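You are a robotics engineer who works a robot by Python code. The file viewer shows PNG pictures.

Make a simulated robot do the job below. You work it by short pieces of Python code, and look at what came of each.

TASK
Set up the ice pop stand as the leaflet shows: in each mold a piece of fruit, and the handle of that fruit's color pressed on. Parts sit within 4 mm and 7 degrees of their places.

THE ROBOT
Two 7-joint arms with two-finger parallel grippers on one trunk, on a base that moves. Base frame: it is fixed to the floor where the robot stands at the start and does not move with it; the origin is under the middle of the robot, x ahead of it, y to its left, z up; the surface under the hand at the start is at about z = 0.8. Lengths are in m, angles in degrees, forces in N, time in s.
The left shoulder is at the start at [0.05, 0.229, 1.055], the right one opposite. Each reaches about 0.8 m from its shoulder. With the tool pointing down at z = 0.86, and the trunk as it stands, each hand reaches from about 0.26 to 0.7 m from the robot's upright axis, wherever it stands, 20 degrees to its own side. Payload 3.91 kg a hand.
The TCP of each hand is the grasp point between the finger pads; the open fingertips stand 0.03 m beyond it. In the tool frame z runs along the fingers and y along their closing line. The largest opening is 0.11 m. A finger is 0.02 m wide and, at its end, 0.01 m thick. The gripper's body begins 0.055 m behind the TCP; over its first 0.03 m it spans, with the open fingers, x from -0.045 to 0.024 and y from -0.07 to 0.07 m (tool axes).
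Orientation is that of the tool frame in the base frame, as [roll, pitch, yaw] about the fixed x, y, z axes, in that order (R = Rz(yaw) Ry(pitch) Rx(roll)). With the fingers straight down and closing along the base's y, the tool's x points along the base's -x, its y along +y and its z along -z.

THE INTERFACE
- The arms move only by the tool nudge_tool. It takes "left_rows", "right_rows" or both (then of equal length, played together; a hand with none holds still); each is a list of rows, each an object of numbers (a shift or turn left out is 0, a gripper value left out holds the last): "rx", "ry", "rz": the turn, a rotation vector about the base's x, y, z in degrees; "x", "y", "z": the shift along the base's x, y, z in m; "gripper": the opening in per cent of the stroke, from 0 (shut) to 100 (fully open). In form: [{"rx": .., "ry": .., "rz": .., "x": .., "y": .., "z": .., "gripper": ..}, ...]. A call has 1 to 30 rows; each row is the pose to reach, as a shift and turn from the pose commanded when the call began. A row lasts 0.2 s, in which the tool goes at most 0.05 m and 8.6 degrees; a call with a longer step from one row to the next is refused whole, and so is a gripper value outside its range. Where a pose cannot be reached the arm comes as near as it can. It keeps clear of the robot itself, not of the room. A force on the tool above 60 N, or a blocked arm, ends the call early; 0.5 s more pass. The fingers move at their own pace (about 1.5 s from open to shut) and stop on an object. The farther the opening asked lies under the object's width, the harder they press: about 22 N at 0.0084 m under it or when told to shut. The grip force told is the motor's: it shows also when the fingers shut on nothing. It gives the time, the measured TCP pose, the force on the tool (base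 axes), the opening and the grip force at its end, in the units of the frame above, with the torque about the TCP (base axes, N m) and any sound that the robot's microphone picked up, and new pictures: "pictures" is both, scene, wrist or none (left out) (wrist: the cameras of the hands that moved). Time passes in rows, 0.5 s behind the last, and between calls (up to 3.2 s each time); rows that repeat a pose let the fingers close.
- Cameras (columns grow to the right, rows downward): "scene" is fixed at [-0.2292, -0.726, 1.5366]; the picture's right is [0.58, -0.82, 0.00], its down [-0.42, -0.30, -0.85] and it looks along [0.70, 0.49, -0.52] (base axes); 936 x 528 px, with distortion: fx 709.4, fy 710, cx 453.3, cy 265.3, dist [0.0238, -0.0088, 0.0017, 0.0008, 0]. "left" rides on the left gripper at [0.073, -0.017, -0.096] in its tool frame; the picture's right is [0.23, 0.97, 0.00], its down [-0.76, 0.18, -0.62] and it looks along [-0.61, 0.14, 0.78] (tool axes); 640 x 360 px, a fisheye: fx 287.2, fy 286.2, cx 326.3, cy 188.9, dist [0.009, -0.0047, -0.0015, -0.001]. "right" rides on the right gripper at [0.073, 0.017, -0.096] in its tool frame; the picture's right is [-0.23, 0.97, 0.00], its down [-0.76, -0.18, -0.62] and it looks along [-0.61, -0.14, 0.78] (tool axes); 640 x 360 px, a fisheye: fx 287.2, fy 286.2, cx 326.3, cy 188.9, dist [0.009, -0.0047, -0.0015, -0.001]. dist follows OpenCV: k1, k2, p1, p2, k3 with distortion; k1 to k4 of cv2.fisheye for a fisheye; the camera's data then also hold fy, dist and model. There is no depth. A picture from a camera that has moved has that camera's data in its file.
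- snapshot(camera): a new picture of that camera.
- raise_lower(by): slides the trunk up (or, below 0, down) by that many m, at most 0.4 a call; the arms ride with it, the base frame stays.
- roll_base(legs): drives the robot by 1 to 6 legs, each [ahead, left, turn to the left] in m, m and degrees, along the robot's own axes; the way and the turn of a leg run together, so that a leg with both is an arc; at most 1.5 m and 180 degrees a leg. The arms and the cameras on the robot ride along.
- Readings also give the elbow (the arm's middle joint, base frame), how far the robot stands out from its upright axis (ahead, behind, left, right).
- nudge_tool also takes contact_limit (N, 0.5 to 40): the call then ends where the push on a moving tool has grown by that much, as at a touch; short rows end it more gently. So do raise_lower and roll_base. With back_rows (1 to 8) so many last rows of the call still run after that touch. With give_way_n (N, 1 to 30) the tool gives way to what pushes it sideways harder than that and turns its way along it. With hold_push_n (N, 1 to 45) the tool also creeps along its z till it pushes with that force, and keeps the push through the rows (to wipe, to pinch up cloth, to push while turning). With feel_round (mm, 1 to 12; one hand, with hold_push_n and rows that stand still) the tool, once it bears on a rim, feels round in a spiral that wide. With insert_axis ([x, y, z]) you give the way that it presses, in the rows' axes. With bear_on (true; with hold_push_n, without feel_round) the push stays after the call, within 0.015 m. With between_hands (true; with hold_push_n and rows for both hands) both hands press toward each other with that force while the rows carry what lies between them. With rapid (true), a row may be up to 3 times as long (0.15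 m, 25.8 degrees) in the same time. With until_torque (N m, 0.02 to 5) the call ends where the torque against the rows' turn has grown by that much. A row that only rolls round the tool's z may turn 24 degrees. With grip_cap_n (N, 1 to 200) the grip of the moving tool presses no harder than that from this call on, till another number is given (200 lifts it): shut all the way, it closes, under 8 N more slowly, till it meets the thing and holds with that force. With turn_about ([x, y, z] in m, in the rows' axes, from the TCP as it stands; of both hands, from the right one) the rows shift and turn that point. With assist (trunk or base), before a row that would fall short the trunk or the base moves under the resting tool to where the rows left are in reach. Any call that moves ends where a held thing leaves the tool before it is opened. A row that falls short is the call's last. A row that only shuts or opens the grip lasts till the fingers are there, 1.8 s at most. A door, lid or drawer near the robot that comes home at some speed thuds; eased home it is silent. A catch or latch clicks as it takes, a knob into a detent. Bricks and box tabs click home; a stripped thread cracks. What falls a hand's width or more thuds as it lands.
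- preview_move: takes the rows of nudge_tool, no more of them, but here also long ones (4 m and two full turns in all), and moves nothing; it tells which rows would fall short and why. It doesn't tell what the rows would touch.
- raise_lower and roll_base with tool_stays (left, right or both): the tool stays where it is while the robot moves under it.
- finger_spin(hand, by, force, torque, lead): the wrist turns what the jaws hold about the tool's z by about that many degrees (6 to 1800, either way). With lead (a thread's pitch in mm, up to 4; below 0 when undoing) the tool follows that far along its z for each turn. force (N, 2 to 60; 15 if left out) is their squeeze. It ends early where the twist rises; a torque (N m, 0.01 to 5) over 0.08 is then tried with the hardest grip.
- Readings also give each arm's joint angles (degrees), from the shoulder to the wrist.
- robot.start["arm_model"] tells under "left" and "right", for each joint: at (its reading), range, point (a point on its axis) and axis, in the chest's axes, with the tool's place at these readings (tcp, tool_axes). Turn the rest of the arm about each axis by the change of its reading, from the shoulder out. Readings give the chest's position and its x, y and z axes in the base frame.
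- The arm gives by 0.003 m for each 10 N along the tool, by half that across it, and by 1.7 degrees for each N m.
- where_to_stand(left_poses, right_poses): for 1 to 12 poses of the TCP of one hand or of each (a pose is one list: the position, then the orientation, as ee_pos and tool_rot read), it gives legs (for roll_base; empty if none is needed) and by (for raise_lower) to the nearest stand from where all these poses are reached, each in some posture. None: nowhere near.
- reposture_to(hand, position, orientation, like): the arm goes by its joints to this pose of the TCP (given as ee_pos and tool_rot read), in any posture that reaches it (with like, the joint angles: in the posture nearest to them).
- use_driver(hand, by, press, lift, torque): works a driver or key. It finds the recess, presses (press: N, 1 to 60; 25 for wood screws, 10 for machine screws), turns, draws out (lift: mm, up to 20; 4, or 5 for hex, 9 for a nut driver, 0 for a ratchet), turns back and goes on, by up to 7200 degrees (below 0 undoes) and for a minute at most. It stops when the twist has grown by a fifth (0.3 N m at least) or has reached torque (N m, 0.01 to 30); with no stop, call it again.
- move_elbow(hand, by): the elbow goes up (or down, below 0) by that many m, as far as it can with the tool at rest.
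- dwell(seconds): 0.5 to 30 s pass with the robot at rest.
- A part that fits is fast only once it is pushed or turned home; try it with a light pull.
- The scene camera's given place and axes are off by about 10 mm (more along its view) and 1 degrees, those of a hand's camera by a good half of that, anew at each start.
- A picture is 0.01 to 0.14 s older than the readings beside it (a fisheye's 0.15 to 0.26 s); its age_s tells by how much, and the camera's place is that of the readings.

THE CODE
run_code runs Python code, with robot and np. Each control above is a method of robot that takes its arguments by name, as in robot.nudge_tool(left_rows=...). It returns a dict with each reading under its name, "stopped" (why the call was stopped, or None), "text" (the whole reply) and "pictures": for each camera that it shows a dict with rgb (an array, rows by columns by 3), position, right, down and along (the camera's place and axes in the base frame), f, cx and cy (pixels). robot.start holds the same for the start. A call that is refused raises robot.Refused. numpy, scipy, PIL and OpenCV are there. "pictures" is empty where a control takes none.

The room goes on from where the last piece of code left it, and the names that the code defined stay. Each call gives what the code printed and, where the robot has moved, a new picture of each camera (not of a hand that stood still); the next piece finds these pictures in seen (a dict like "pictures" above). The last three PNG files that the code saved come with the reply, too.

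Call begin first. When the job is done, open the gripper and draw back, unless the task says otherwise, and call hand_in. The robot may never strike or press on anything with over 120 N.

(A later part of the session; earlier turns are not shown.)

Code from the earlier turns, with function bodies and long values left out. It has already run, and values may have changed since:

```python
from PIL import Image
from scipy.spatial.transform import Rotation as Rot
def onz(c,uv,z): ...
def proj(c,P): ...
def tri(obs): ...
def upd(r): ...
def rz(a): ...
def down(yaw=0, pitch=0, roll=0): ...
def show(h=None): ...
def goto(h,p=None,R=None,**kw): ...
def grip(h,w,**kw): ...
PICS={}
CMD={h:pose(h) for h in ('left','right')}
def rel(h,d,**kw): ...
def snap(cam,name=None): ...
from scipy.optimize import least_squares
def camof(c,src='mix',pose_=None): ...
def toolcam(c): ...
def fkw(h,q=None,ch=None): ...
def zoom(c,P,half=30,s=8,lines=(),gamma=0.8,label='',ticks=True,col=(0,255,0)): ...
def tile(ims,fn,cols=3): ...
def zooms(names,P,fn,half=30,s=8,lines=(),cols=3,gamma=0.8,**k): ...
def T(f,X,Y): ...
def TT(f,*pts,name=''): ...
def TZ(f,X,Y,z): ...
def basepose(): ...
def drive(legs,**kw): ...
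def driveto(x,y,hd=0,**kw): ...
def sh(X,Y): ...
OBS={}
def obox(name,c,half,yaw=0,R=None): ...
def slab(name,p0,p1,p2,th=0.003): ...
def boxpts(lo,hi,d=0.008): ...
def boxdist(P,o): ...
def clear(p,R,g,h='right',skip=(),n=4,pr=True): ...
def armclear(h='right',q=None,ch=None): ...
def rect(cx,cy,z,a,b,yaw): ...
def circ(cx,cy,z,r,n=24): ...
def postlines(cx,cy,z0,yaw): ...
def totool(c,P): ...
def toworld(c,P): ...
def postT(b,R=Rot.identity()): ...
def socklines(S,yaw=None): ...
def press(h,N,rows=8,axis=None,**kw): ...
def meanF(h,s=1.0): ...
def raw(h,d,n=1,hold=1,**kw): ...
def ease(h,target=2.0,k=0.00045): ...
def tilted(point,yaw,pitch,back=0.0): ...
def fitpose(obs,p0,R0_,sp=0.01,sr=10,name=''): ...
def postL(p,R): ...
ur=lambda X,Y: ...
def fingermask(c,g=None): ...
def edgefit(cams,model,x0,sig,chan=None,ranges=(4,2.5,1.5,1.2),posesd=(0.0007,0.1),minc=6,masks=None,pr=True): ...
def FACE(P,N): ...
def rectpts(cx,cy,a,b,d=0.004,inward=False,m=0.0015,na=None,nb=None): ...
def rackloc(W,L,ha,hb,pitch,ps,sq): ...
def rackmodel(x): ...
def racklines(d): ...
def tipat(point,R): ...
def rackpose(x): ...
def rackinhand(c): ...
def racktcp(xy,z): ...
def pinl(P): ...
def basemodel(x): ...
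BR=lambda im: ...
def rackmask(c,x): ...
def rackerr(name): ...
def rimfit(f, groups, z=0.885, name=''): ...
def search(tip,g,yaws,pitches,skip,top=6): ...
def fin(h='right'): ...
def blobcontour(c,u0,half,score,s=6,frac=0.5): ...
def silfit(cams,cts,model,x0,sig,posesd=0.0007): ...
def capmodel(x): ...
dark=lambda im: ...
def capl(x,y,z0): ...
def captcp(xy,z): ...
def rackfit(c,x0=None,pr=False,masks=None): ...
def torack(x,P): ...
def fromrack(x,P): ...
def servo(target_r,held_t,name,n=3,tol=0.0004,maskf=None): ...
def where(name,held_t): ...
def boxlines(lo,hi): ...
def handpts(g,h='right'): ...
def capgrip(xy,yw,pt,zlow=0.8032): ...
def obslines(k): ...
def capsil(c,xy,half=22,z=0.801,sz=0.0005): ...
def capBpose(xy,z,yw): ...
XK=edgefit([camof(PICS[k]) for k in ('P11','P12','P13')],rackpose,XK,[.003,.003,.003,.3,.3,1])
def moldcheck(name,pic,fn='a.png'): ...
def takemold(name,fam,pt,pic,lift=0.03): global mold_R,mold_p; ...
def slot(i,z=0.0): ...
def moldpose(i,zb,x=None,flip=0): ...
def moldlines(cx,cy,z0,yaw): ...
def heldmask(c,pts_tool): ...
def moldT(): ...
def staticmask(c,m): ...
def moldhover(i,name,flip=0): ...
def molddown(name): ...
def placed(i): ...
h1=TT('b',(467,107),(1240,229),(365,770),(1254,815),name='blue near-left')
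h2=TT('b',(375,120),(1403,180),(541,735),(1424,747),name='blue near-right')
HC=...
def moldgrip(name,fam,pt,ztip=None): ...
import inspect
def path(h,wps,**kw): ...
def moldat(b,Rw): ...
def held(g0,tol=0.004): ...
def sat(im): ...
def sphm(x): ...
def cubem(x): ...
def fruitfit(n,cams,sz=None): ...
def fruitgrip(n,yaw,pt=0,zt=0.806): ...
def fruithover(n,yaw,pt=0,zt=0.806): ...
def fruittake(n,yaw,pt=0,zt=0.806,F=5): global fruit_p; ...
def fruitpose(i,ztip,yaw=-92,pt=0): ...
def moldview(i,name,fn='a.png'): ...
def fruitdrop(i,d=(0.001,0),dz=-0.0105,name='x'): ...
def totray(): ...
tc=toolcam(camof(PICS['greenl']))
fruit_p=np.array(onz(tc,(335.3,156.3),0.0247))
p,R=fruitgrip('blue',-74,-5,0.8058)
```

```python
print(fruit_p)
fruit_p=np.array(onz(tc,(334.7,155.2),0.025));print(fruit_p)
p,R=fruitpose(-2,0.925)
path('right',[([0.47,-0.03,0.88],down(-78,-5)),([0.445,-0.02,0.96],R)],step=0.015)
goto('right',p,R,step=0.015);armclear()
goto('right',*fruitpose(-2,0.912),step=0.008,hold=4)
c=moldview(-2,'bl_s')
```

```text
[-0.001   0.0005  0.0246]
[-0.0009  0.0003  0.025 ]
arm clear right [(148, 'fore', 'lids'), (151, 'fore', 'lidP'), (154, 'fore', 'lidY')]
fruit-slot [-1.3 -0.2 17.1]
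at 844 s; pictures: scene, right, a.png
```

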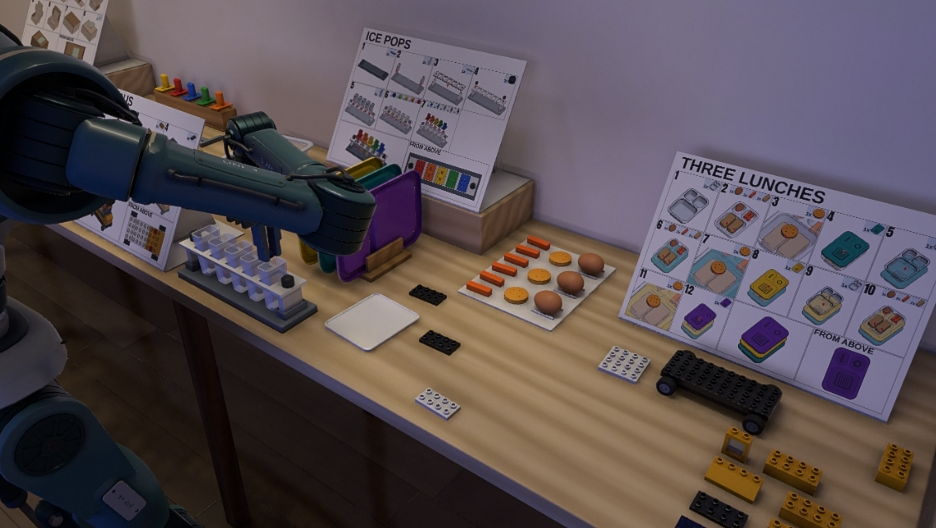

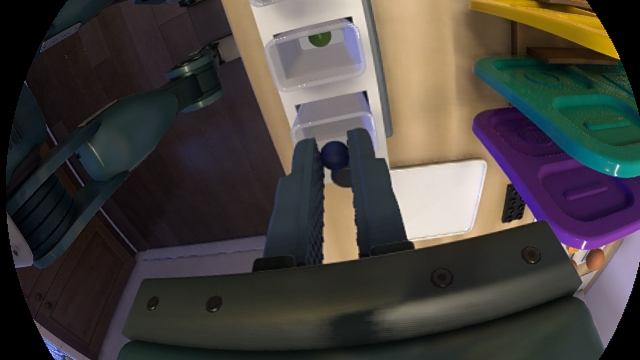

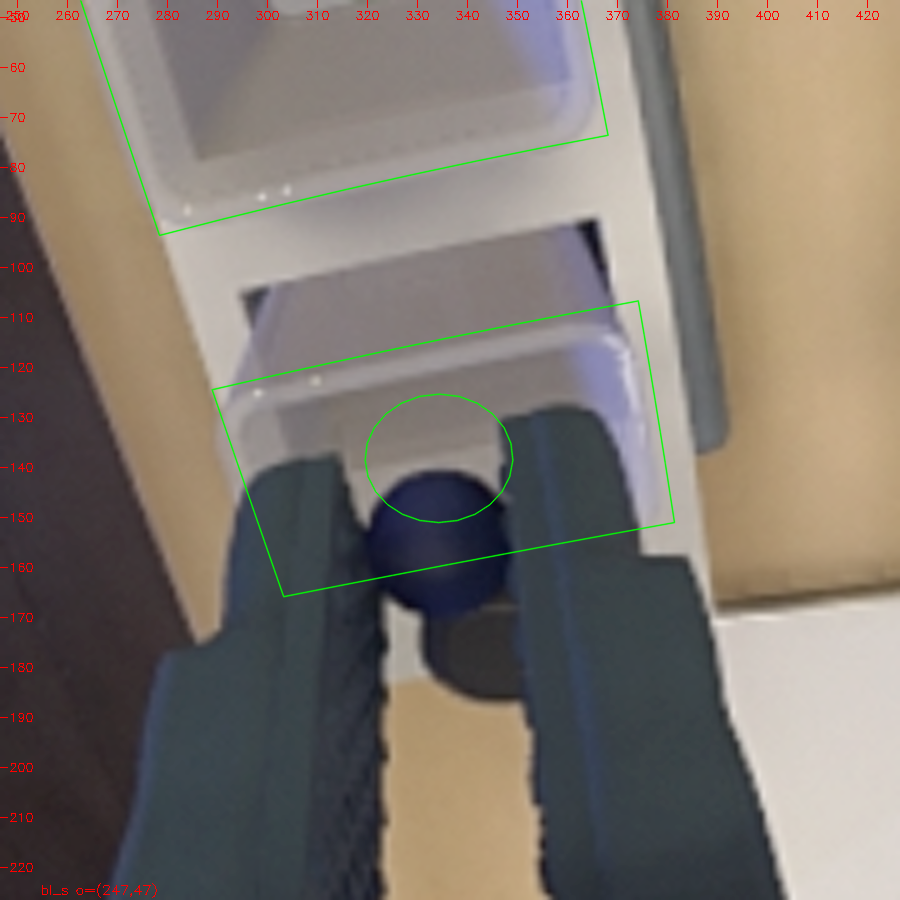

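```python
fruitdrop(-2,d=(0.0,-0.001),dz=-0.011,name='bl')
print(HC);print({k:(OBS[k][0],OBS[k][1]) for k in OBS if k[0]=='h' or k in('bus','busback','box2','leaf2','box','popleaf')});print(list(PICS))
```

```text
right pos [0.4382 0.1154 0.9318] rot [-179.6, 0.0, 88.1] F [0.1, 0.4, 0.4] T [0.0, 0.0, 0.01] gap 0.0235 gf 0.0 q [57.7, 38.7, -77.4, 112.0, -115.8, 91.5, -17.3] el [0.3209, -0.1629, 1.1212]
  t 846.1 stopped: None ["right joints allow a turn about the tool's z of: [200.0, -160.0]", 'stops so far: 2']
right pos [0.4382 0.1154 0.9318] rot [-179.6, 0.0, 88.1] F [0.2, 0.5, 0.4] T [0.02, -0.02, 0.01] gap 0.0235 gf 0.0 q [57.7, 38.7, -77.4, 112.0, -115.8, 91.5, -17.3] el [0.3209, -0.1629, 1.1212]
  t 846.9 stopped: None ['stops so far: 2']
{'orange': array([0.9747, 0.9056]), 'green': array([0.9771, 0.9705]), 'blue': array([0.9795, 1.0355]), 'red': array([0.9819, 1.1005]), 'yellow': array([0.9843, 1.1654])}
{'bus': (array([0.479, 0.592, 0.936]), array([0.2152, 0.1538, 0.002 ])), 'busback': (array([0.5075, 0.595 , 0.891 ]), array([0.1652, 0.089 , 0.01  ])), 'box': (array([0.922, 0.14 , 0.846]), array([0.11 , 0.22 , 0.045])), 'popleaf': (array([0.8873, 0.1395, 1.026 ]), array([0.2127, 0.1541, 0.003 ])), 'box2': (array([0.95 , 1.545, 0.846]), array([0.098, 0.225, 0.045])), 'leaf2': (array([0.935 , 1.5435, 1.025 ]), array([0.2137, 0.1552, 0.003 ])), 'hblock': (array([0.979, 1.035, 0.832]), array([0.03 , 0.167, 0.031])), 'horange': (array([0.9747, 0.9056, 0.882 ]), array([0.006 , 0.0125, 0.021 ])), 'hgreen': (array([0.9771, 0.9705, 0.882 ]), array([0.006 , 0.0125, 0.021 ])), 'hblue': (array([0.9795, 1.0355, 0.882 ]), array([0.006 , 0.0125, 0.021 ])), 'hred': (array([0.9819, 1.1005, 0.882 ]), array([0.006 , 0.0125, 0.021 ])), 'hyellow': (array([0.9843, 1.1654, 0.882 ]), array([0.006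 , 0.0125, 0.021 ]))}
['S1', 'R1', 'L1', 'R2', 'S2', 'R3', 'C0', 'C1', 'C2', 'C5', 'C6', 'C7', 'C8', 'C9', 'C10', 'C11', 'C12', 'C13', 'C14', 'C15', 'C16', 'C17', 'C18', 'C19', 'C20', 'C21', 'FR80', 'FR50', 'FR25', 'FR0', 'D0', 'D1', 'D2', 'D3', 'D4', 'B0', 'E0', 'E1', 'E2', 'F0', 'F1', 'F2', 'F3', 'F4', 'F5', 'F6', 'G0', 'G1', 'G2', 'G3', 'G4', 'H0', 'H1', 'H2', 'H3', 'H4', 'H5', 'H6', 'H7', 'H8', 'H9', 'H10', 'H11', 'B1', 'I0', 'I1', 'I2', 'I3', 'I4', 'I5', 'I6', 'I7', 'J0', 'J1', 'J2', 'J3', 'J4', 'K0', 'K1', 'K2', 'K3', 'K4', 'K5', 'K6', 'K7', 'K8', 'K9', 'K10', 'K11', 'K12', 'L2', 'L3', 'L4', 'L5', 'L6', 'M0', 'M1', 'M2', 'N0', 'N1', 'N2', 'N3', 'N4', 'O0', 'O1', 'O2', 'O3', 'O4', 'O5', 'O6', 'O7', 'S5', 'SH0', 'SH1', 'SH2', 'P0', 'P1', 'P2', 'P3', 'P4', 'P5', 'P6', 'P7', 'P8', 'P9', 'P10', 'P11', 'P12', 'P13', 'Q0', 'M3g', 'M3l', 'Q1', 'Q2', 'Q3', 'M5g', 'M5l', 'Q4', 'Q5', 'm5done', 'M4h', 'M4g', 'M4l', 'M4s', 'M4d', 'M1h', 'M1g', 'M1l', 'M1s', 'M1d', 'M2h', 'M2g', 'M2l', 'M2s', 'L7', 'L8', 'M2h2', 'M2g2', 'M2l2', '_t', 'M2d', 'allm', 'yellowh', 'yellowd', 'yellowg', 'yellowl', 'yel_s', 'yelr', 'yelv', 'orangeh', 'oranged', 'orangeg', 'orangel', 'or_s', 'orr', 'orv', 'redh', 'redd', 'redg', 'redl', 'red_s', 'redr', 'redv', 'greenh', 'greend', 'greeng', 'greenl', 'gr_s', 'grr', 'grv', 'blueh', 'blued', 'blueg', 'bluel', 'bl_s', 'blr', 'blv']
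at 849 s; pictures: scene, right, a.png
```

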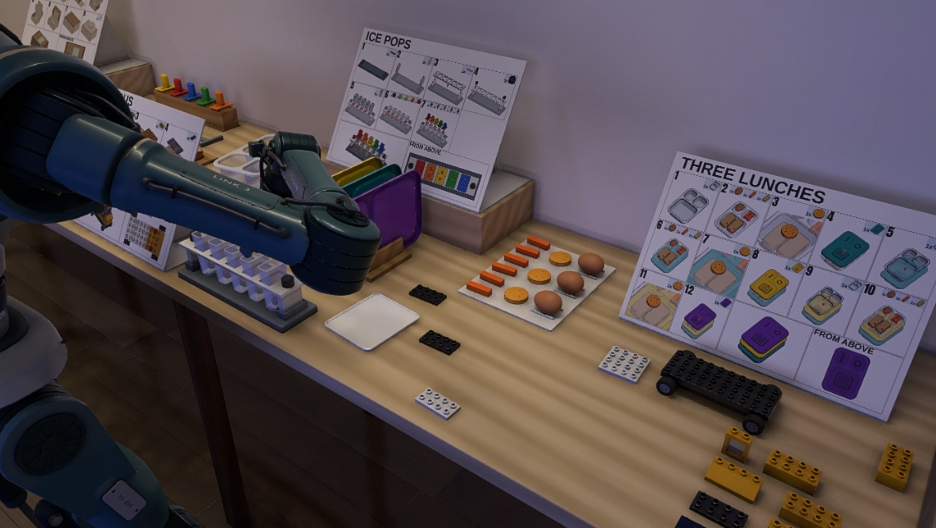

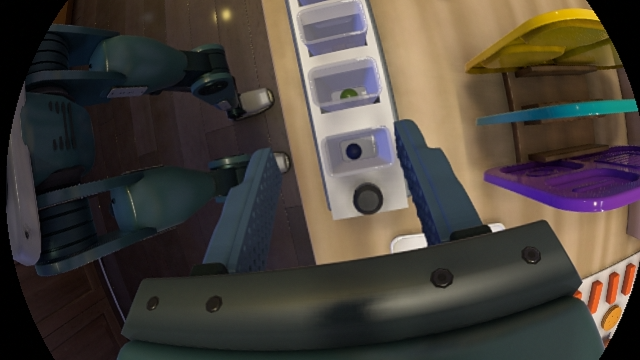

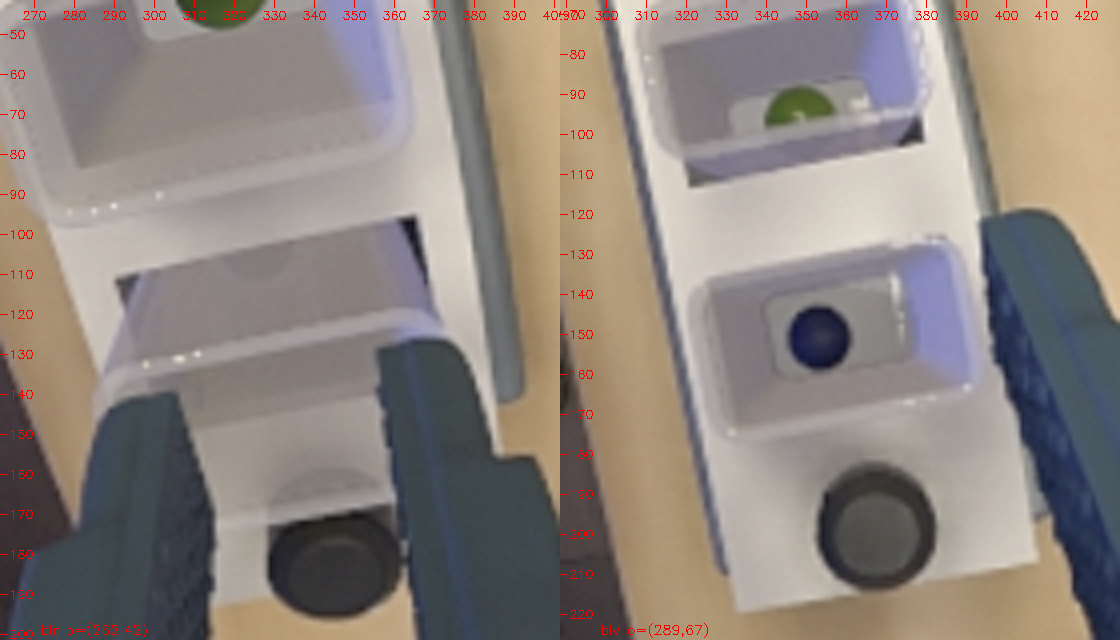

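```python
for k in ('trF','trN','trL','trR'): pass
goto('right',[0.44,0.10,1.08],down(-92,-35),step=0.03)
driveto(-0.06,0.26,0.9)
path('right',[([0.39,0.07,1.10],down(-140,-35)),([0.42,0.06,1.12],down(-182,-35))],verbose=True)
driveto(-0.06,1.28,0.9);armclear();armclear('left')
driveto(0.04,1.28,30);armclear();armclear('left')
driveto(0.15,1.28,30);armclear();show('right')
```

```text
base [-0.0595  0.2613  0.7   ] out [0.444, 0.295, 0.69, 0.557] chest [-0.0582, 0.2617, 1.256] stopped None ['stops so far: 2']
right pos [0.4212 0.06   1.1206] rot [-179.9, -35.3, -2.0] F [0.2, 0.8, -0.2] T [-0.02, -0.03, -0.01] gap 0.0603 gf 0.0 q [66.4, 51.1, -58.4, 124.7, -128.4, 95.1, 64.4] el [0.1907, -0.1952, 1.1835]
  t 855.7 stopped: None ["right joints allow a turn about the tool's z of: [130.0, -250.0]", 'stops so far: 2']
  err mm [-1.2  0.  -0.6] deg 0.32
base [-0.0539  1.2904 -0.    ] out [0.503, 0.295, 0.69, 0.529] chest [-0.0549, 1.293, 1.2544] stopped None ['stops so far: 2']
arm clear right [(317, 'upper', 'bus'), (318, 'fore', 'bus'), (320, 'upper', 'busback')]
arm clear left [(526, 'upper', 'table'), (537, 'fore', 'table'), (633, 'upper', 'vend')]
base [ 0.0363  1.2827 30.5   ] out [0.503, 0.295, 0.69, 0.529] chest [0.0404, 1.2834, 1.2548] stopped None ['stops so far: 2']
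arm clear right [(187, 'upper', 'bus'), (192, 'fore', 'bus'), (262, 'upper', 'busback')]
arm clear left [(570, 'upper', 'table'), (582, 'fore', 'table'), (756, 'upper', 'vend')]
base [ 0.1508  1.2768 30.6   ] out [0.504, 0.295, 0.69, 0.529] chest [0.1525, 1.2799, 1.2553] stopped None ['stops so far: 2']
arm clear right [(174, 'upper', 'bus'), (179, 'fore', 'bus'), (268, 'upper', 'busback')]
right pos [0.6675 1.343  1.12  ] rot [179.9, -35.2, 27.9] F [-0.2, 0.1, -0.1] T [0.02, 0.02, 0.02] gap 0.0603 gf 0.1 q [66.4, 51.1, -58.3, 124.7, -128.4, 95.0, 64.2] el [0.5933, 1.0065, 1.181]
  t 869.4 stopped: None ['stops so far: 2']
at 869 s; pictures: scene, right, left
```

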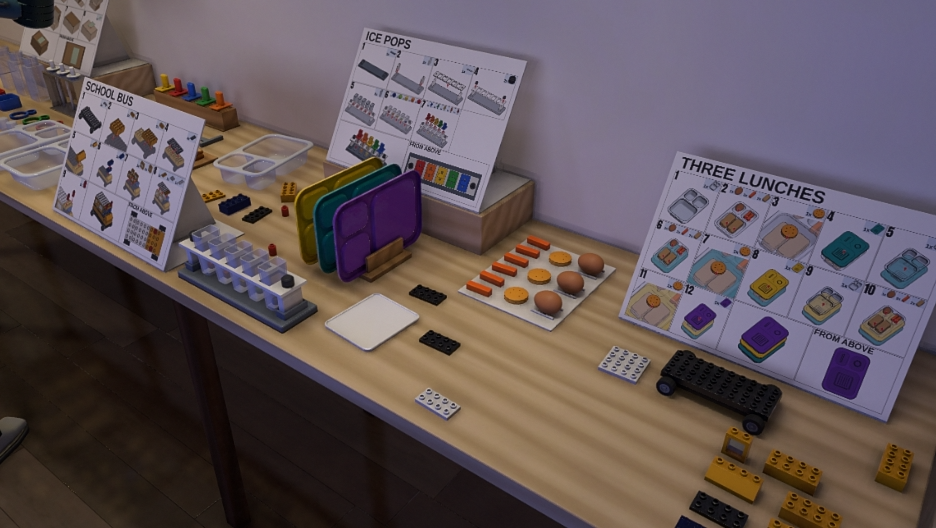

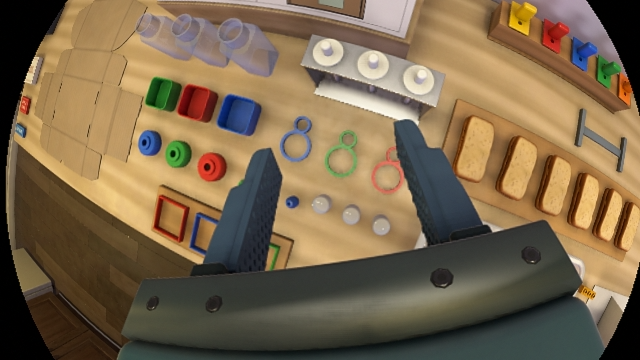

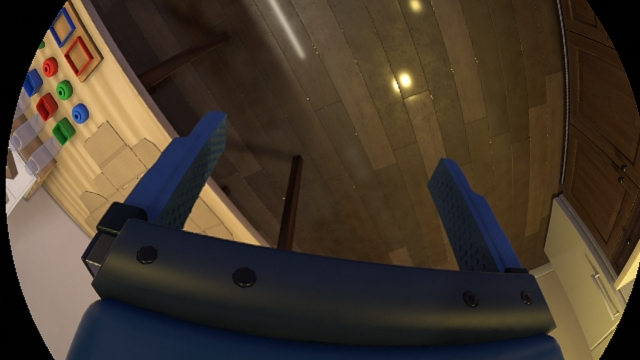

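```python
RH=down(-182.1,-35)
def hgrip(n,zt=0.877,R=None):
    R=RH if R is None else R
    z=R.apply([0,0,1]);sh=z[:2]/abs(z[2])*0.009
    return tipat(np.r_[HC[n]+sh,zt],R)-R.apply([0,0.0005,0]),R
p,R=hgrip('yellow');print(p);clear(p,R,0.036,skip=('hyellow',),n=5)
path('right',[([0.75,1.17,1.10],R),(p+[-0.06,0,0.07],down(-182,-50))],hold=3,grip=55);armclear()
snap('right','Y0')
goto('right',p+[0,0,0.05],R,hold=3,step=0.02);armclear();show('right')
snap('right','Y1')
def hlines(xy,yaw,zp=0.862,zt=0.901): return [rect(*xy,zp,0.053,0.035,yaw),rect(*xy,zt,0.012,0.024,yaw)]
zooms(['Y0','Y1'],np.r_[HC['yellow'],0.875],'a.png',half=(60,70),s=6,cols=2,lines=hlines(HC['yellow'],-2.1))
```

```text
[0.9734 1.1663 0.9016]
clear mm [(8, 'finger', 'hblock'), (19, 'finger', 'hred'), (40, 'camera', 'wall'), (41, 'finger', 'wall'), (57, 'housing', 'hred')]
arm clear right [(112, 'upper', 'bus'), (117, 'fore', 'bus'), (135, 'fore', 'vend')]
arm clear right [(120, 'fore', 'wall'), (128, 'fore', 'leaf2'), (148, 'fore', 'vend')]
right pos [0.9737 1.1669 0.9523] rot [180.0, -35.0, -2.1] F [-0.2, 1.2, -0.3] T [-0.01, 0.0, 0.05] gap 0.0603 gf 0.1 q [61.5, 43.6, -59.6, 46.5, -132.9, 54.0, 39.6] el [0.5978, 1.0425, 1.1533]
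  t 874.4 stopped: None ["right joints allow a turn about the tool's z of: [140.0, -220.0]", 'stops so far: 2']
at 874 s; pictures: scene, right, a.png
```

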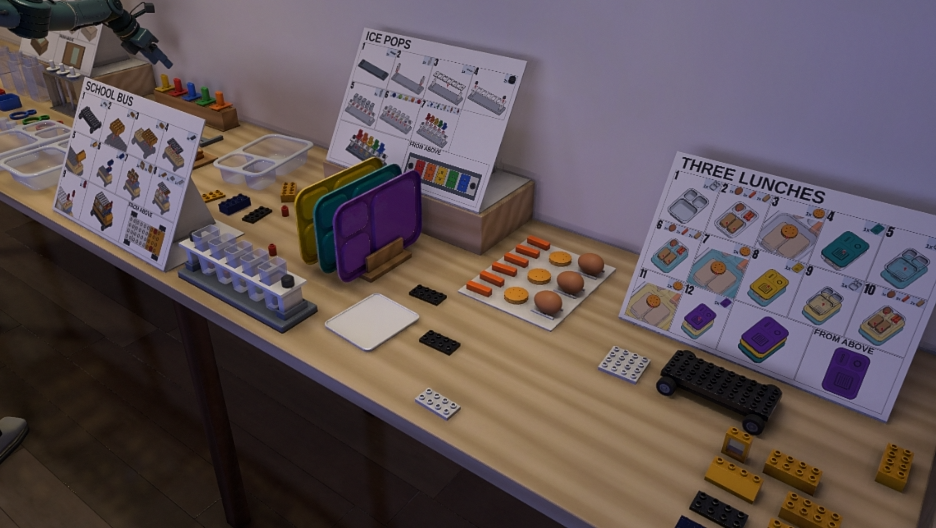

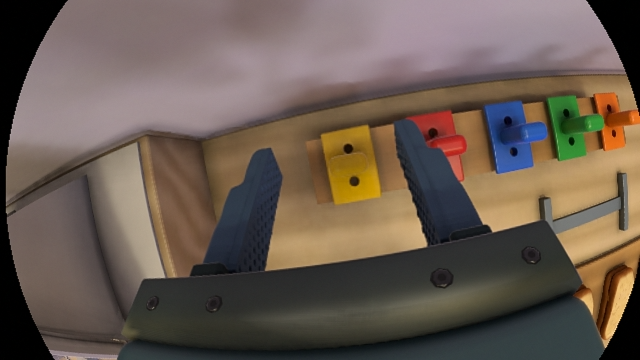

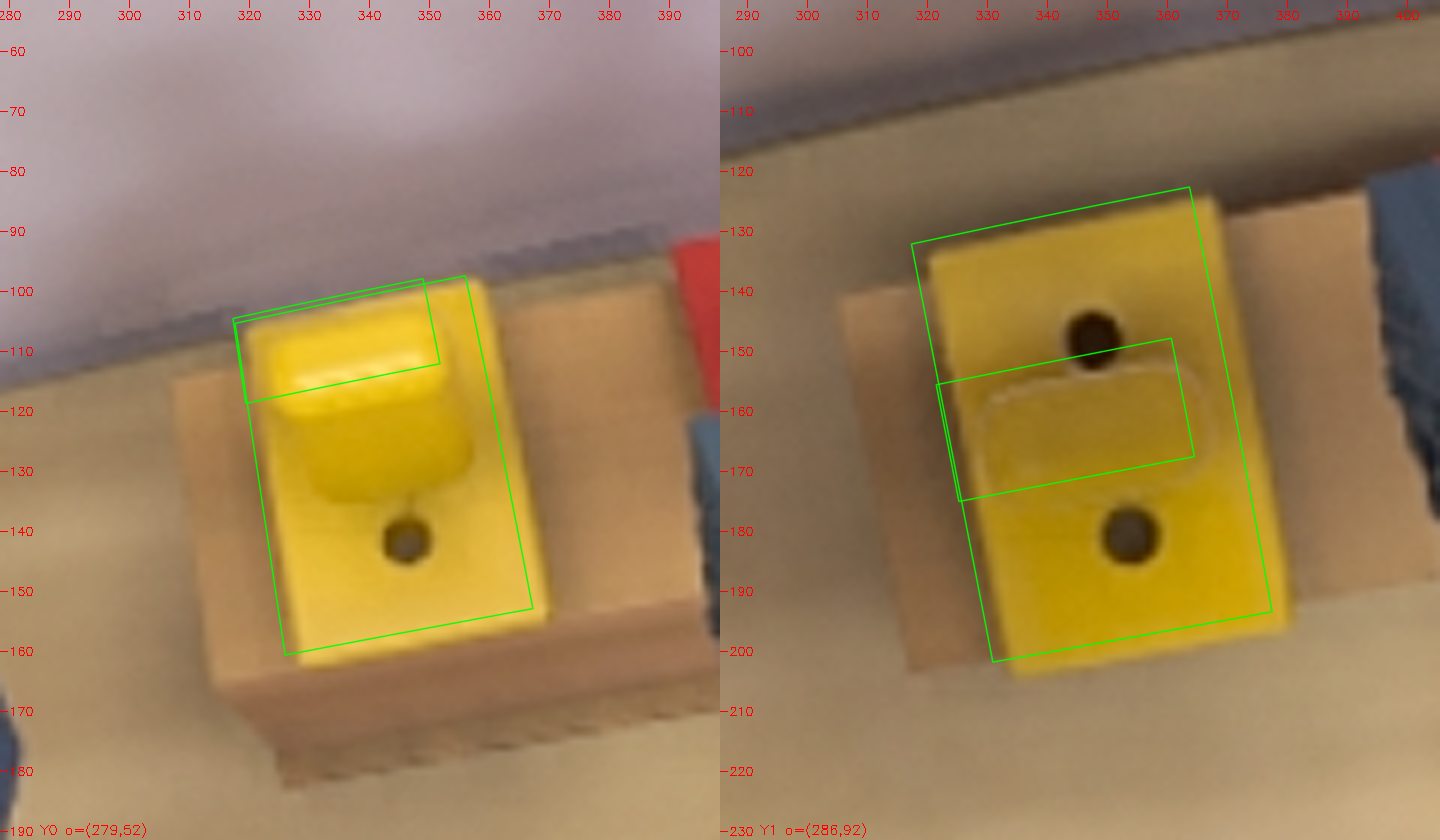

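```python
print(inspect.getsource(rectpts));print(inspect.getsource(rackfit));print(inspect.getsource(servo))
A=[(243,327),(482,277),(551,622),(298,667),(407,541)];B=[(927,257),(1213,195),(1296,628),(1010,680),(1130,535)]
PP=[]
for a,b in zip(A,B):
    P,e=tri([TT('a',*a),TT('a',*b)]);PP.append(P);print(P,e)
PP=np.array(PP);print(np.linalg.norm(np.roll(PP[:4],-1,0)-PP[:4],axis=1),PP[:4].mean(0))
zp=PP[:,2].mean();h1=TZ('a',1130,535,zp);h2=TZ('a',1094,338,zp);print(h1,h2,np.linalg.norm(h1-h2))
zooms(['Y1'],(520,135),'b.png',half=(100,60),s=6,cols=1,lines=sum([hlines(HC[n]+[-0.002,-0.002],-2.1,zp) for n in ('blue','green','red')],[]))
```

```text
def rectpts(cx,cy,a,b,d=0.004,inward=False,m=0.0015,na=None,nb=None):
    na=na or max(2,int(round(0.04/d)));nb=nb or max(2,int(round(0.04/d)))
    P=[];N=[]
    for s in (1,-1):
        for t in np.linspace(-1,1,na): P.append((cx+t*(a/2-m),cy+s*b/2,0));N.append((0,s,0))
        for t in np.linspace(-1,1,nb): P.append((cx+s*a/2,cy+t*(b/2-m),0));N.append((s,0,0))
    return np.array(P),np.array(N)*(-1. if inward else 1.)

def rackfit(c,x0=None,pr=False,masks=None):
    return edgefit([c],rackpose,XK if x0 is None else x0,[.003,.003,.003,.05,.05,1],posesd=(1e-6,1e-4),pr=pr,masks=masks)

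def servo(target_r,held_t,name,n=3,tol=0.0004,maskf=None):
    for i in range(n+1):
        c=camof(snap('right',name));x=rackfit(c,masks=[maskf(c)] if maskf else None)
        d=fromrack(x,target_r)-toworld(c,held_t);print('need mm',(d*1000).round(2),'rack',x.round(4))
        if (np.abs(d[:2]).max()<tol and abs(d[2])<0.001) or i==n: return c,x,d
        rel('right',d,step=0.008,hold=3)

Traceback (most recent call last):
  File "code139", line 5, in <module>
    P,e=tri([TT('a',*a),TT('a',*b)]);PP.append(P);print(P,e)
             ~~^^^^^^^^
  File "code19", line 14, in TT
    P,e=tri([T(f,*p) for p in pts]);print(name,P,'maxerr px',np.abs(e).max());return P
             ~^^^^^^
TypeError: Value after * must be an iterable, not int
at 874 s; pictures: none, as the robot has not moved
```

```python
PP=np.array([TT('a',[a,b]) for a,b in zip(A,B)]) if 'pts)' in inspect.getsource(TT).split('\n')[0] or 'pts,' in inspect.getsource(TT).split('\n')[0] and '*pts' not in inspect.getsource(TT).split('\n')[0] else np.array([tri([T('a',*a),T('a',*b)])[0] for a,b in zip(A,B)])
print(PP);print(np.linalg.norm(np.roll(PP[:4],-1,0)-PP[:4],axis=1),PP[:4].mean(0))
zp=PP[:,2].mean();h1=TZ('a',1130,535,zp);h2=TZ('a',1094,338,zp);print(h1,h2,np.linalg.norm(h1-h2))
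zooms(['Y1'],(520,135),'b.png',half=(100,60),s=6,cols=1,lines=sum([hlines(HC[n]+[-0.002,-0.002],-2.1,zp) for n in ('blue','green','red')],[]))
```

```text
[[1.0089 1.1802 0.8646]
 [1.0081 1.1445 0.864 ]
 [0.9545 1.1466 0.8623]
 [0.9558 1.1821 0.8632]
 [0.9701 1.1637 0.8639]]
[0.0357 0.0537 0.0355 0.0531] [0.9818 1.1634 0.8635]
[0.9701 1.1637 0.8636] [0.9944 1.1625 0.8636] 0.02435249180559167
at 874 s; pictures: b.png
```

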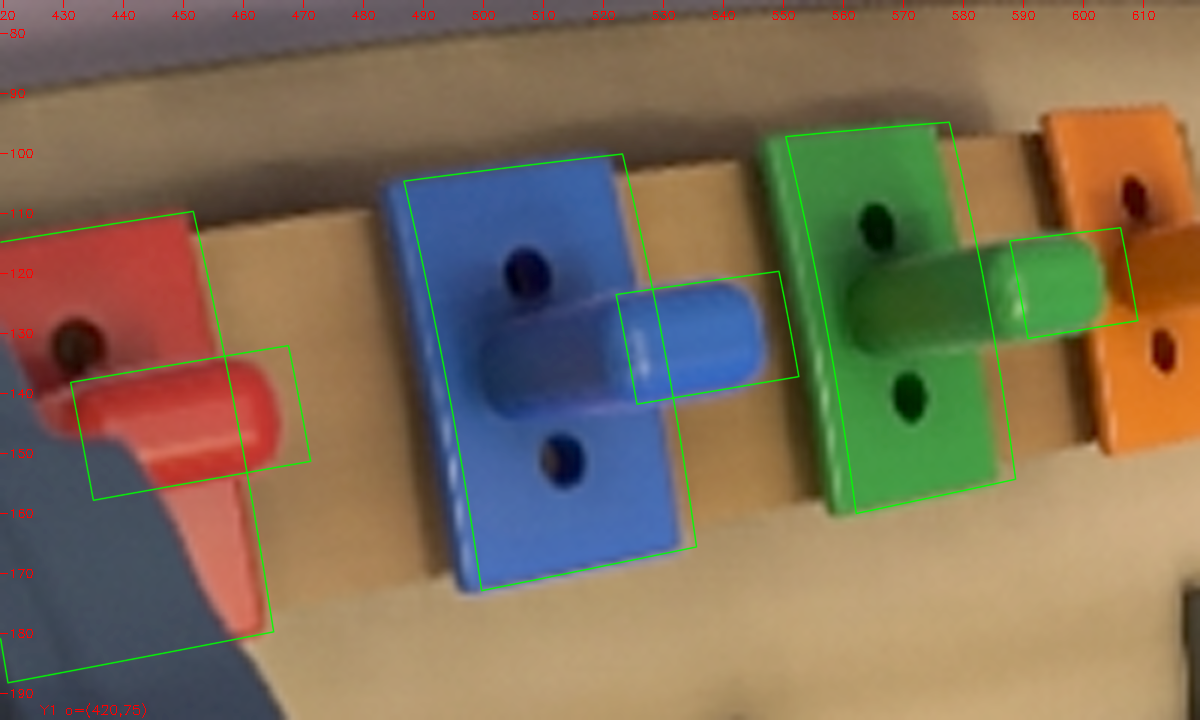

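```python
PW,PL=0.0353,0.0532
_pp,_pn=rectpts(0,0,PL,PW,m=0.003,na=14,nb=12)
def platem(x):
    R=rz(x[3]);return R.apply(_pp)+x[:3],R.apply(_pn)
def colchan(c,P):
    u=proj(c,P);px=np.array([c['rgb'][int(round(v)),int(round(w))] for w,v in u],float);m=np.median(px,0);m=m/np.linalg.norm(m)
    def ch(im):
        n=(im+4)/np.linalg.norm(im+4,axis=2,keepdims=True);return -400*np.linalg.norm(n-m,axis=2)
    return ch
def platefit(n,name,z=0.8618):
    c=camof(PICS[name]);x0=np.r_[HC[n],z,-2.1]
    ch=colchan(c,x0[:3]+np.array([[s*0.02,t*0.008,0] for s in(1,-1) for t in(-1,0,1)]))
    x=edgefit([c],platem,x0,[.004,.004,.0006,3],chan=ch,ranges=(6,4,2.5,1.5),posesd=(1e-6,1e-4),minc=8)
    zooms([name],np.r_[x[:2],0.87],'a.png',half=(55,55),s=6,cols=1,lines=hlines(x[:2],x[3],x[2],x[2]+0.036))
    return x
def handletake(n,x,name,lift=0.075):
    global h_p,h_R
    c=camof(PICS[name]);HC[n]=x[:2];R=down(x[3]-180,-35);p,_=hgrip(n,0.874,R);d=p-c['P'];print('move',(d*1000).round(1))
    p0,_=CMD['right']
    goto('right',p0+d+[0,0,0.04],R,step=0.005,grip=0.034/0.11*100,hold=2)
    r=goto('right',p0+d,R,step=0.005,contact_limit=2.5,hold=1);snap('right',n+'Hd')
    if r['stopped']: raise RuntimeError('touched')
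    grip('right',0.0,grip_cap_n=200);upd(robot.dwell(seconds=0.5));show('right')
    c=camof(snap('right',n+'Hg'));h_p=totool(c,x[:3]);h_R=c['R'].inv()*rz(x[3]);print('plate in tool',h_p)
    r=rel('right',(0,0,lift),step=0.005,contact_limit=8,hold=1);show('right');OBS.pop('h'+n,None)
    c=camof(snap('right',n+'Hl'))
    zooms([n+'Hg',n+'Hl'],(340,165),'b.png',half=(65,70),s=5,cols=2)
x=platefit('yellow','Y1')
handletake('yellow',x,'Y1')
```

```text
n [31] med px 0.212 x [ 0.9836  1.1645  0.862  -1.9502]
move [ -0.8  -1.6 -54.1]
right pos [0.9732 1.1641 0.8975] rot [180.0, -35.0, -1.9] F [-0.4, 0.0, 0.2] T [-0.03, -0.01, -0.01] gap 0.0233 gf 21.6 q [58.7, 38.5, -60.0, 36.2, -132.5, 45.9, 37.0] el [0.5921, 1.0647, 1.1317]
  t 879.0 stopped: None ["right joints allow a turn about the tool's z of: [140.0, -210.0]", 'stops so far: 2']
right pos [0.9732 1.1641 0.8975] rot [180.0, -35.0, -1.9] F [-0.7, 0.3, 0.5] T [-0.02, 0.04, 0.03] gap 0.0233 gf 22.0 q [58.7, 38.5, -60.0, 36.2, -132.5, 45.9, 37.0] el [0.5921, 1.0647, 1.1317]
  t 879.5 stopped: None ['stops so far: 2']
plate in tool [-0.0119 -0.0006  0.0353]
right pos [0.972  1.166  0.9736] rot [-180.0, -34.8, -2.1] F [0.1, -0.4, 0.5] T [0.01, 0.01, -0.02] gap 0.0233 gf 21.9 q [62.5, 45.7, -59.4, 50.2, -132.5, 57.0, 39.9] el [0.5962, 1.0309, 1.1596]
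  t 882.9 stopped: None ["right joints allow a turn about the tool's z of: [140.0, -220.0]", 'stops so far: 2']
at 883 s; pictures: scene, right, a.png, b.png
```

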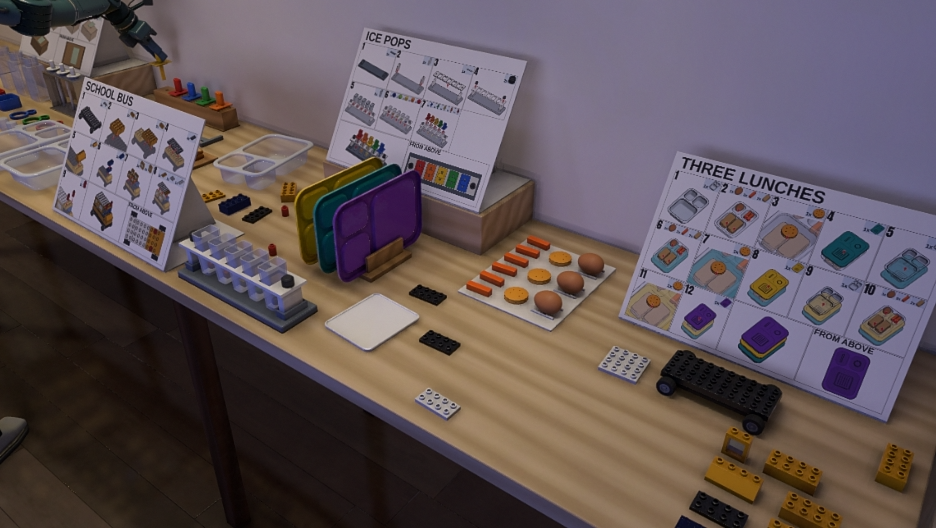

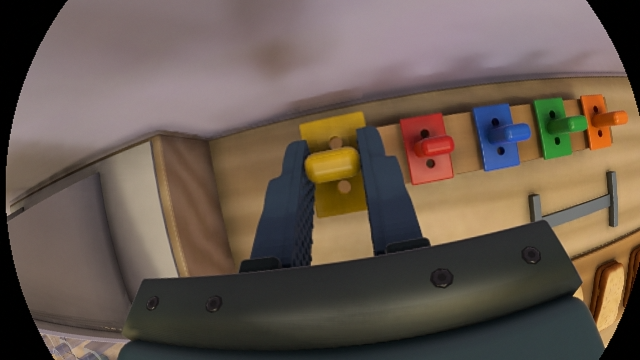

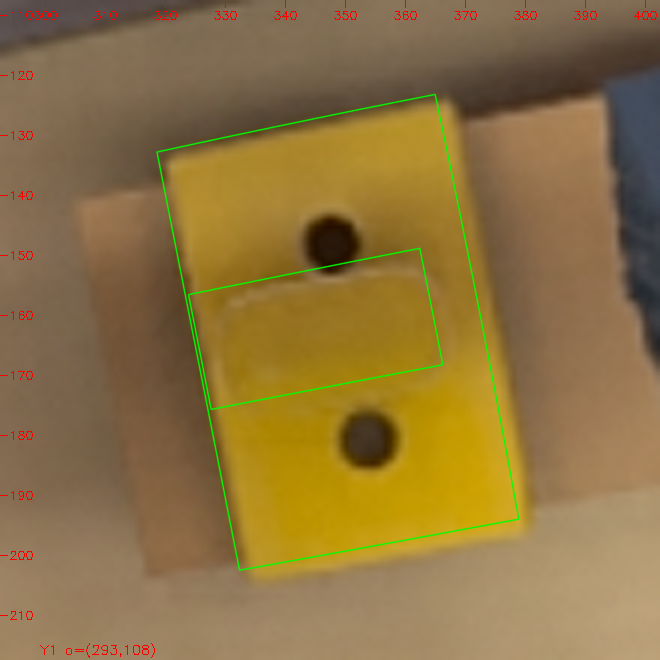

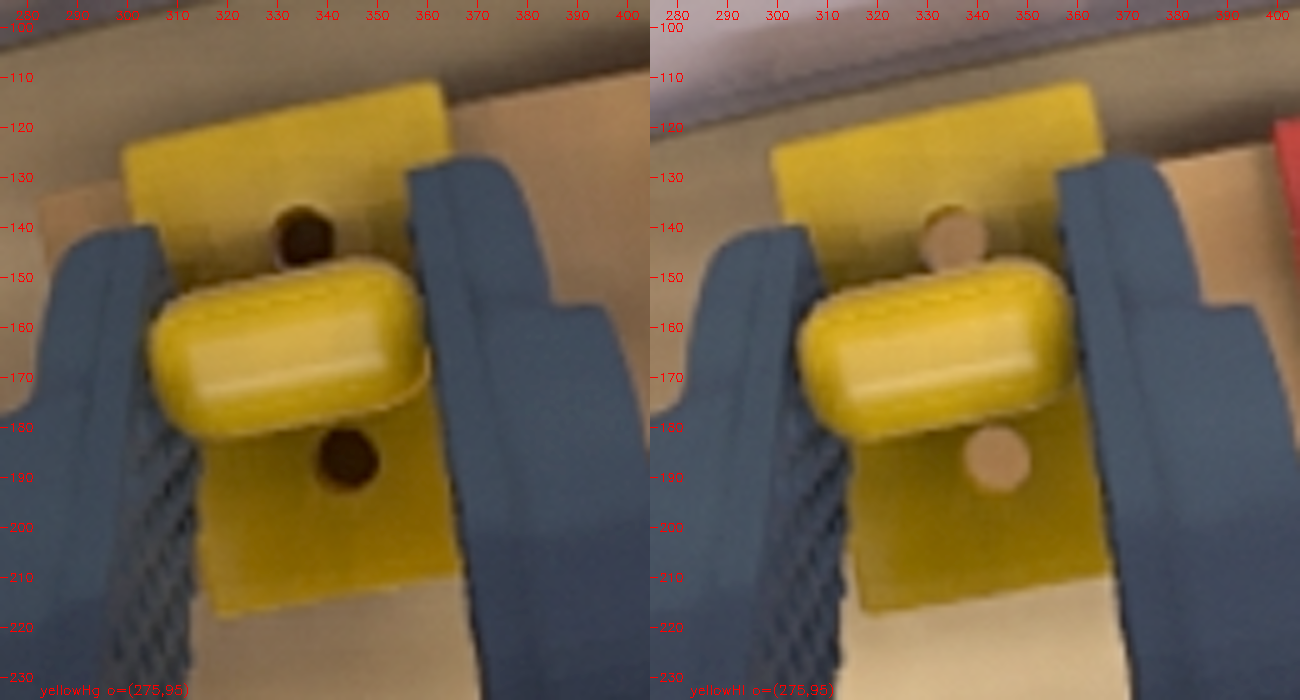

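```python
HPTS=np.array([[PL/2,PW/2,0],[PL/2,-PW/2,0],[-PL/2,PW/2,0],[0.0122,0,0],[-0.0122,0,0]])
def heldfit(f,clicks):
    global h_p,h_R
    obs=[T(f,*k) for k in clicks];c=obs[0][0];uv=np.array([o[1] for o in obs]);tc=toolcam(c)
    def m(z): return h_p+z[:3]*0.0015,h_R*Rot.from_rotvec(np.radians(z[3:]*[0.2,0.4,2.0]))
    def f_(z):
        p,R=m(z);return np.r_[((proj(tc,R.apply(HPTS)+p)-uv)/0.4).ravel(),z]
    s=least_squares(f_,np.zeros(6));p,R=m(s.x);print('res px',(s.fun[:10]*0.4).round(1),'d',(s.x*[1.5,1.5,1.5,.2,.4,2]).round(2),'h_p',p);h_p,h_R=p,R
heldfit('b',[(771,148),(1088,80),(862,617),(953,238),(997,459)])
def backtostand(y):
    rel('right',(0,0,0.03),step=0.01)
    b=basepose();R30=rz(b[2]);pt=np.r_[b[:2],0]+R30.apply([0.48,-0.2,1.13])
    path('right',[([0.85,CMD['right'][0][1],1.09],CMD['right'][1]),(pt,down(-182+b[2],-35))],step=0.02);armclear()
    driveto(0.04,b[1],b[2]);driveto(0.04,b[1],0.9);driveto(-0.06,b[1],0.9);held(0.0233)
    driveto(-0.06,y,0.9);held(0.0233);show('right')
backtostand(0.41)
```

```text
res px [ 0.2 -0.3 -0.3 -0.1  0.3 -0.2 -0.   0.3 -0.3  0.2] d [-0.74  1.01 -1.6   0.02  0.06 -0.01] h_p [-0.0126  0.0004  0.0337]
arm clear right [(184, 'upper', 'bus'), (189, 'fore', 'bus'), (278, 'upper', 'busback')]
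base [ 0.0443  1.2772 30.4   ] out [0.505, 0.295, 0.691, 0.525] chest [0.0401, 1.279, 1.2575] stopped None ['stops so far: 2']
base [0.0405 1.2795 0.3   ] out [0.505, 0.295, 0.691, 0.525] chest [0.037, 1.2784, 1.2567] stopped None ['stops so far: 2']
base [-0.0615  1.2765  0.3   ] out [0.505, 0.295, 0.69, 0.525] chest [-0.0635, 1.2754, 1.2569] stopped None ['stops so far: 2']
gap 0.0233
base [-0.0576  0.4057  1.    ] out [0.505, 0.295, 0.69, 0.526] chest [-0.0545, 0.4055, 1.2569] stopped None ['stops so far: 2']
gap 0.0233
right pos [0.4268 0.2127 1.1313] rot [-179.9, -35.1, -1.3] F [-0.9, 0.5, -0.2] T [-0.01, 0.0, -0.01] gap 0.0233 gf 22.3 q [69.0, 50.3, -59.5, 123.7, -126.7, 95.2, 64.3] el [0.2028, -0.0464, 1.1953]
  t 902.9 stopped: None ['stops so far: 2']
at 903 s; pictures: scene, right, left
```

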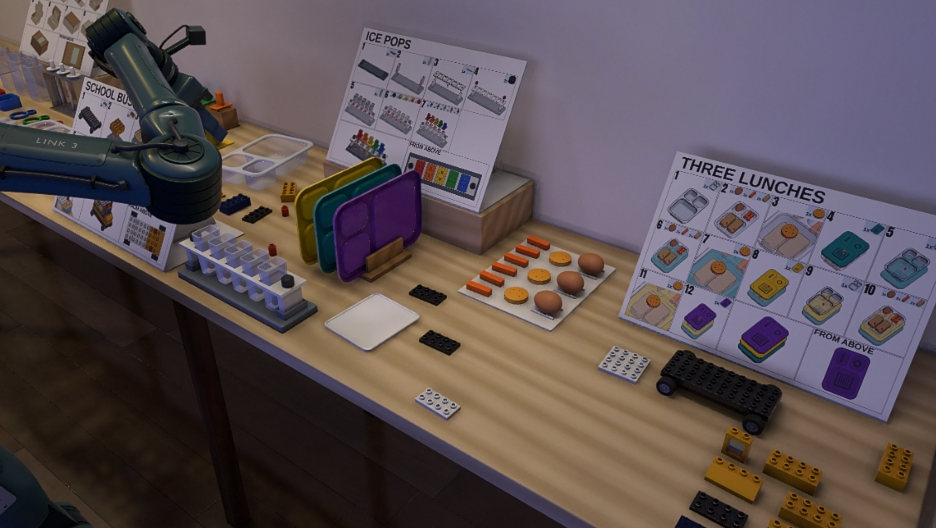

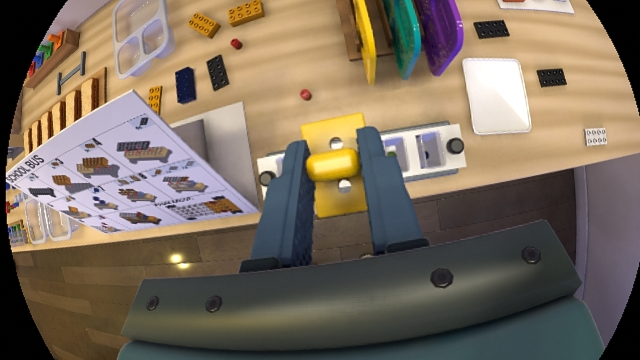

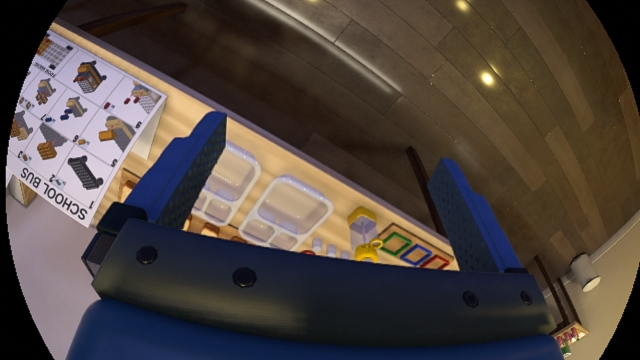

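```python
def hpose(i,zp,d=(0,0),dyaw=0):
    R=rz(XK[5]+dyaw)*h_R.inv();return np.r_[fromrack(XK,slot(i))[:2]+d,zp]-R.apply(h_p),R
def hT(): return [h_R.apply(l)+h_p for l in (rect(0,0,0,PL,PW,0),rect(0,0,0.036,0.012,0.024,0))]
p,R=hpose(0,0.985);goto('right',p,R,step=0.015,hold=3);armclear()
c=camof(snap('right','YS0'));snap('scene','YS0s');s=PICS['YS0s']
u=proj(s,np.r_[fromrack(XK,slot(0))[:2],0.96]);print(u)
x0,y0=int(u[0])-50,int(u[1])-50
im=s['rgb'][y0:y0+100,x0:x0+100];im=(255*(im/255.)**0.65).astype(np.uint8);Image.fromarray(im).resize((900,900),Image.BICUBIC).save('a.png')
x=rackfit(c,masks=[staticmask(c,heldmask(c,hT()))],pr=True)
zooms(['YS0'],(340,165),'b.png',half=(130,75),s=5,cols=1,lines=[toworld(c,l) for l in hT()]+[rect(*fromrack(x,slot(j))[:2],0.9005,0.0455,0.0275,x[5]) for j in range(-2,3)])
```

```text
arm clear right [(237, 'fore', 'm0'), (238, 'fore', 'm-1'), (238, 'fore', 'm1')]
[236.9221 224.576 ]
n [51] med px 0.121 x [ 0.4401  0.2059  0.8723 -0.0267 -0.1606 -2.2598]
at 905 s; pictures: scene, right, a.png, b.png
```

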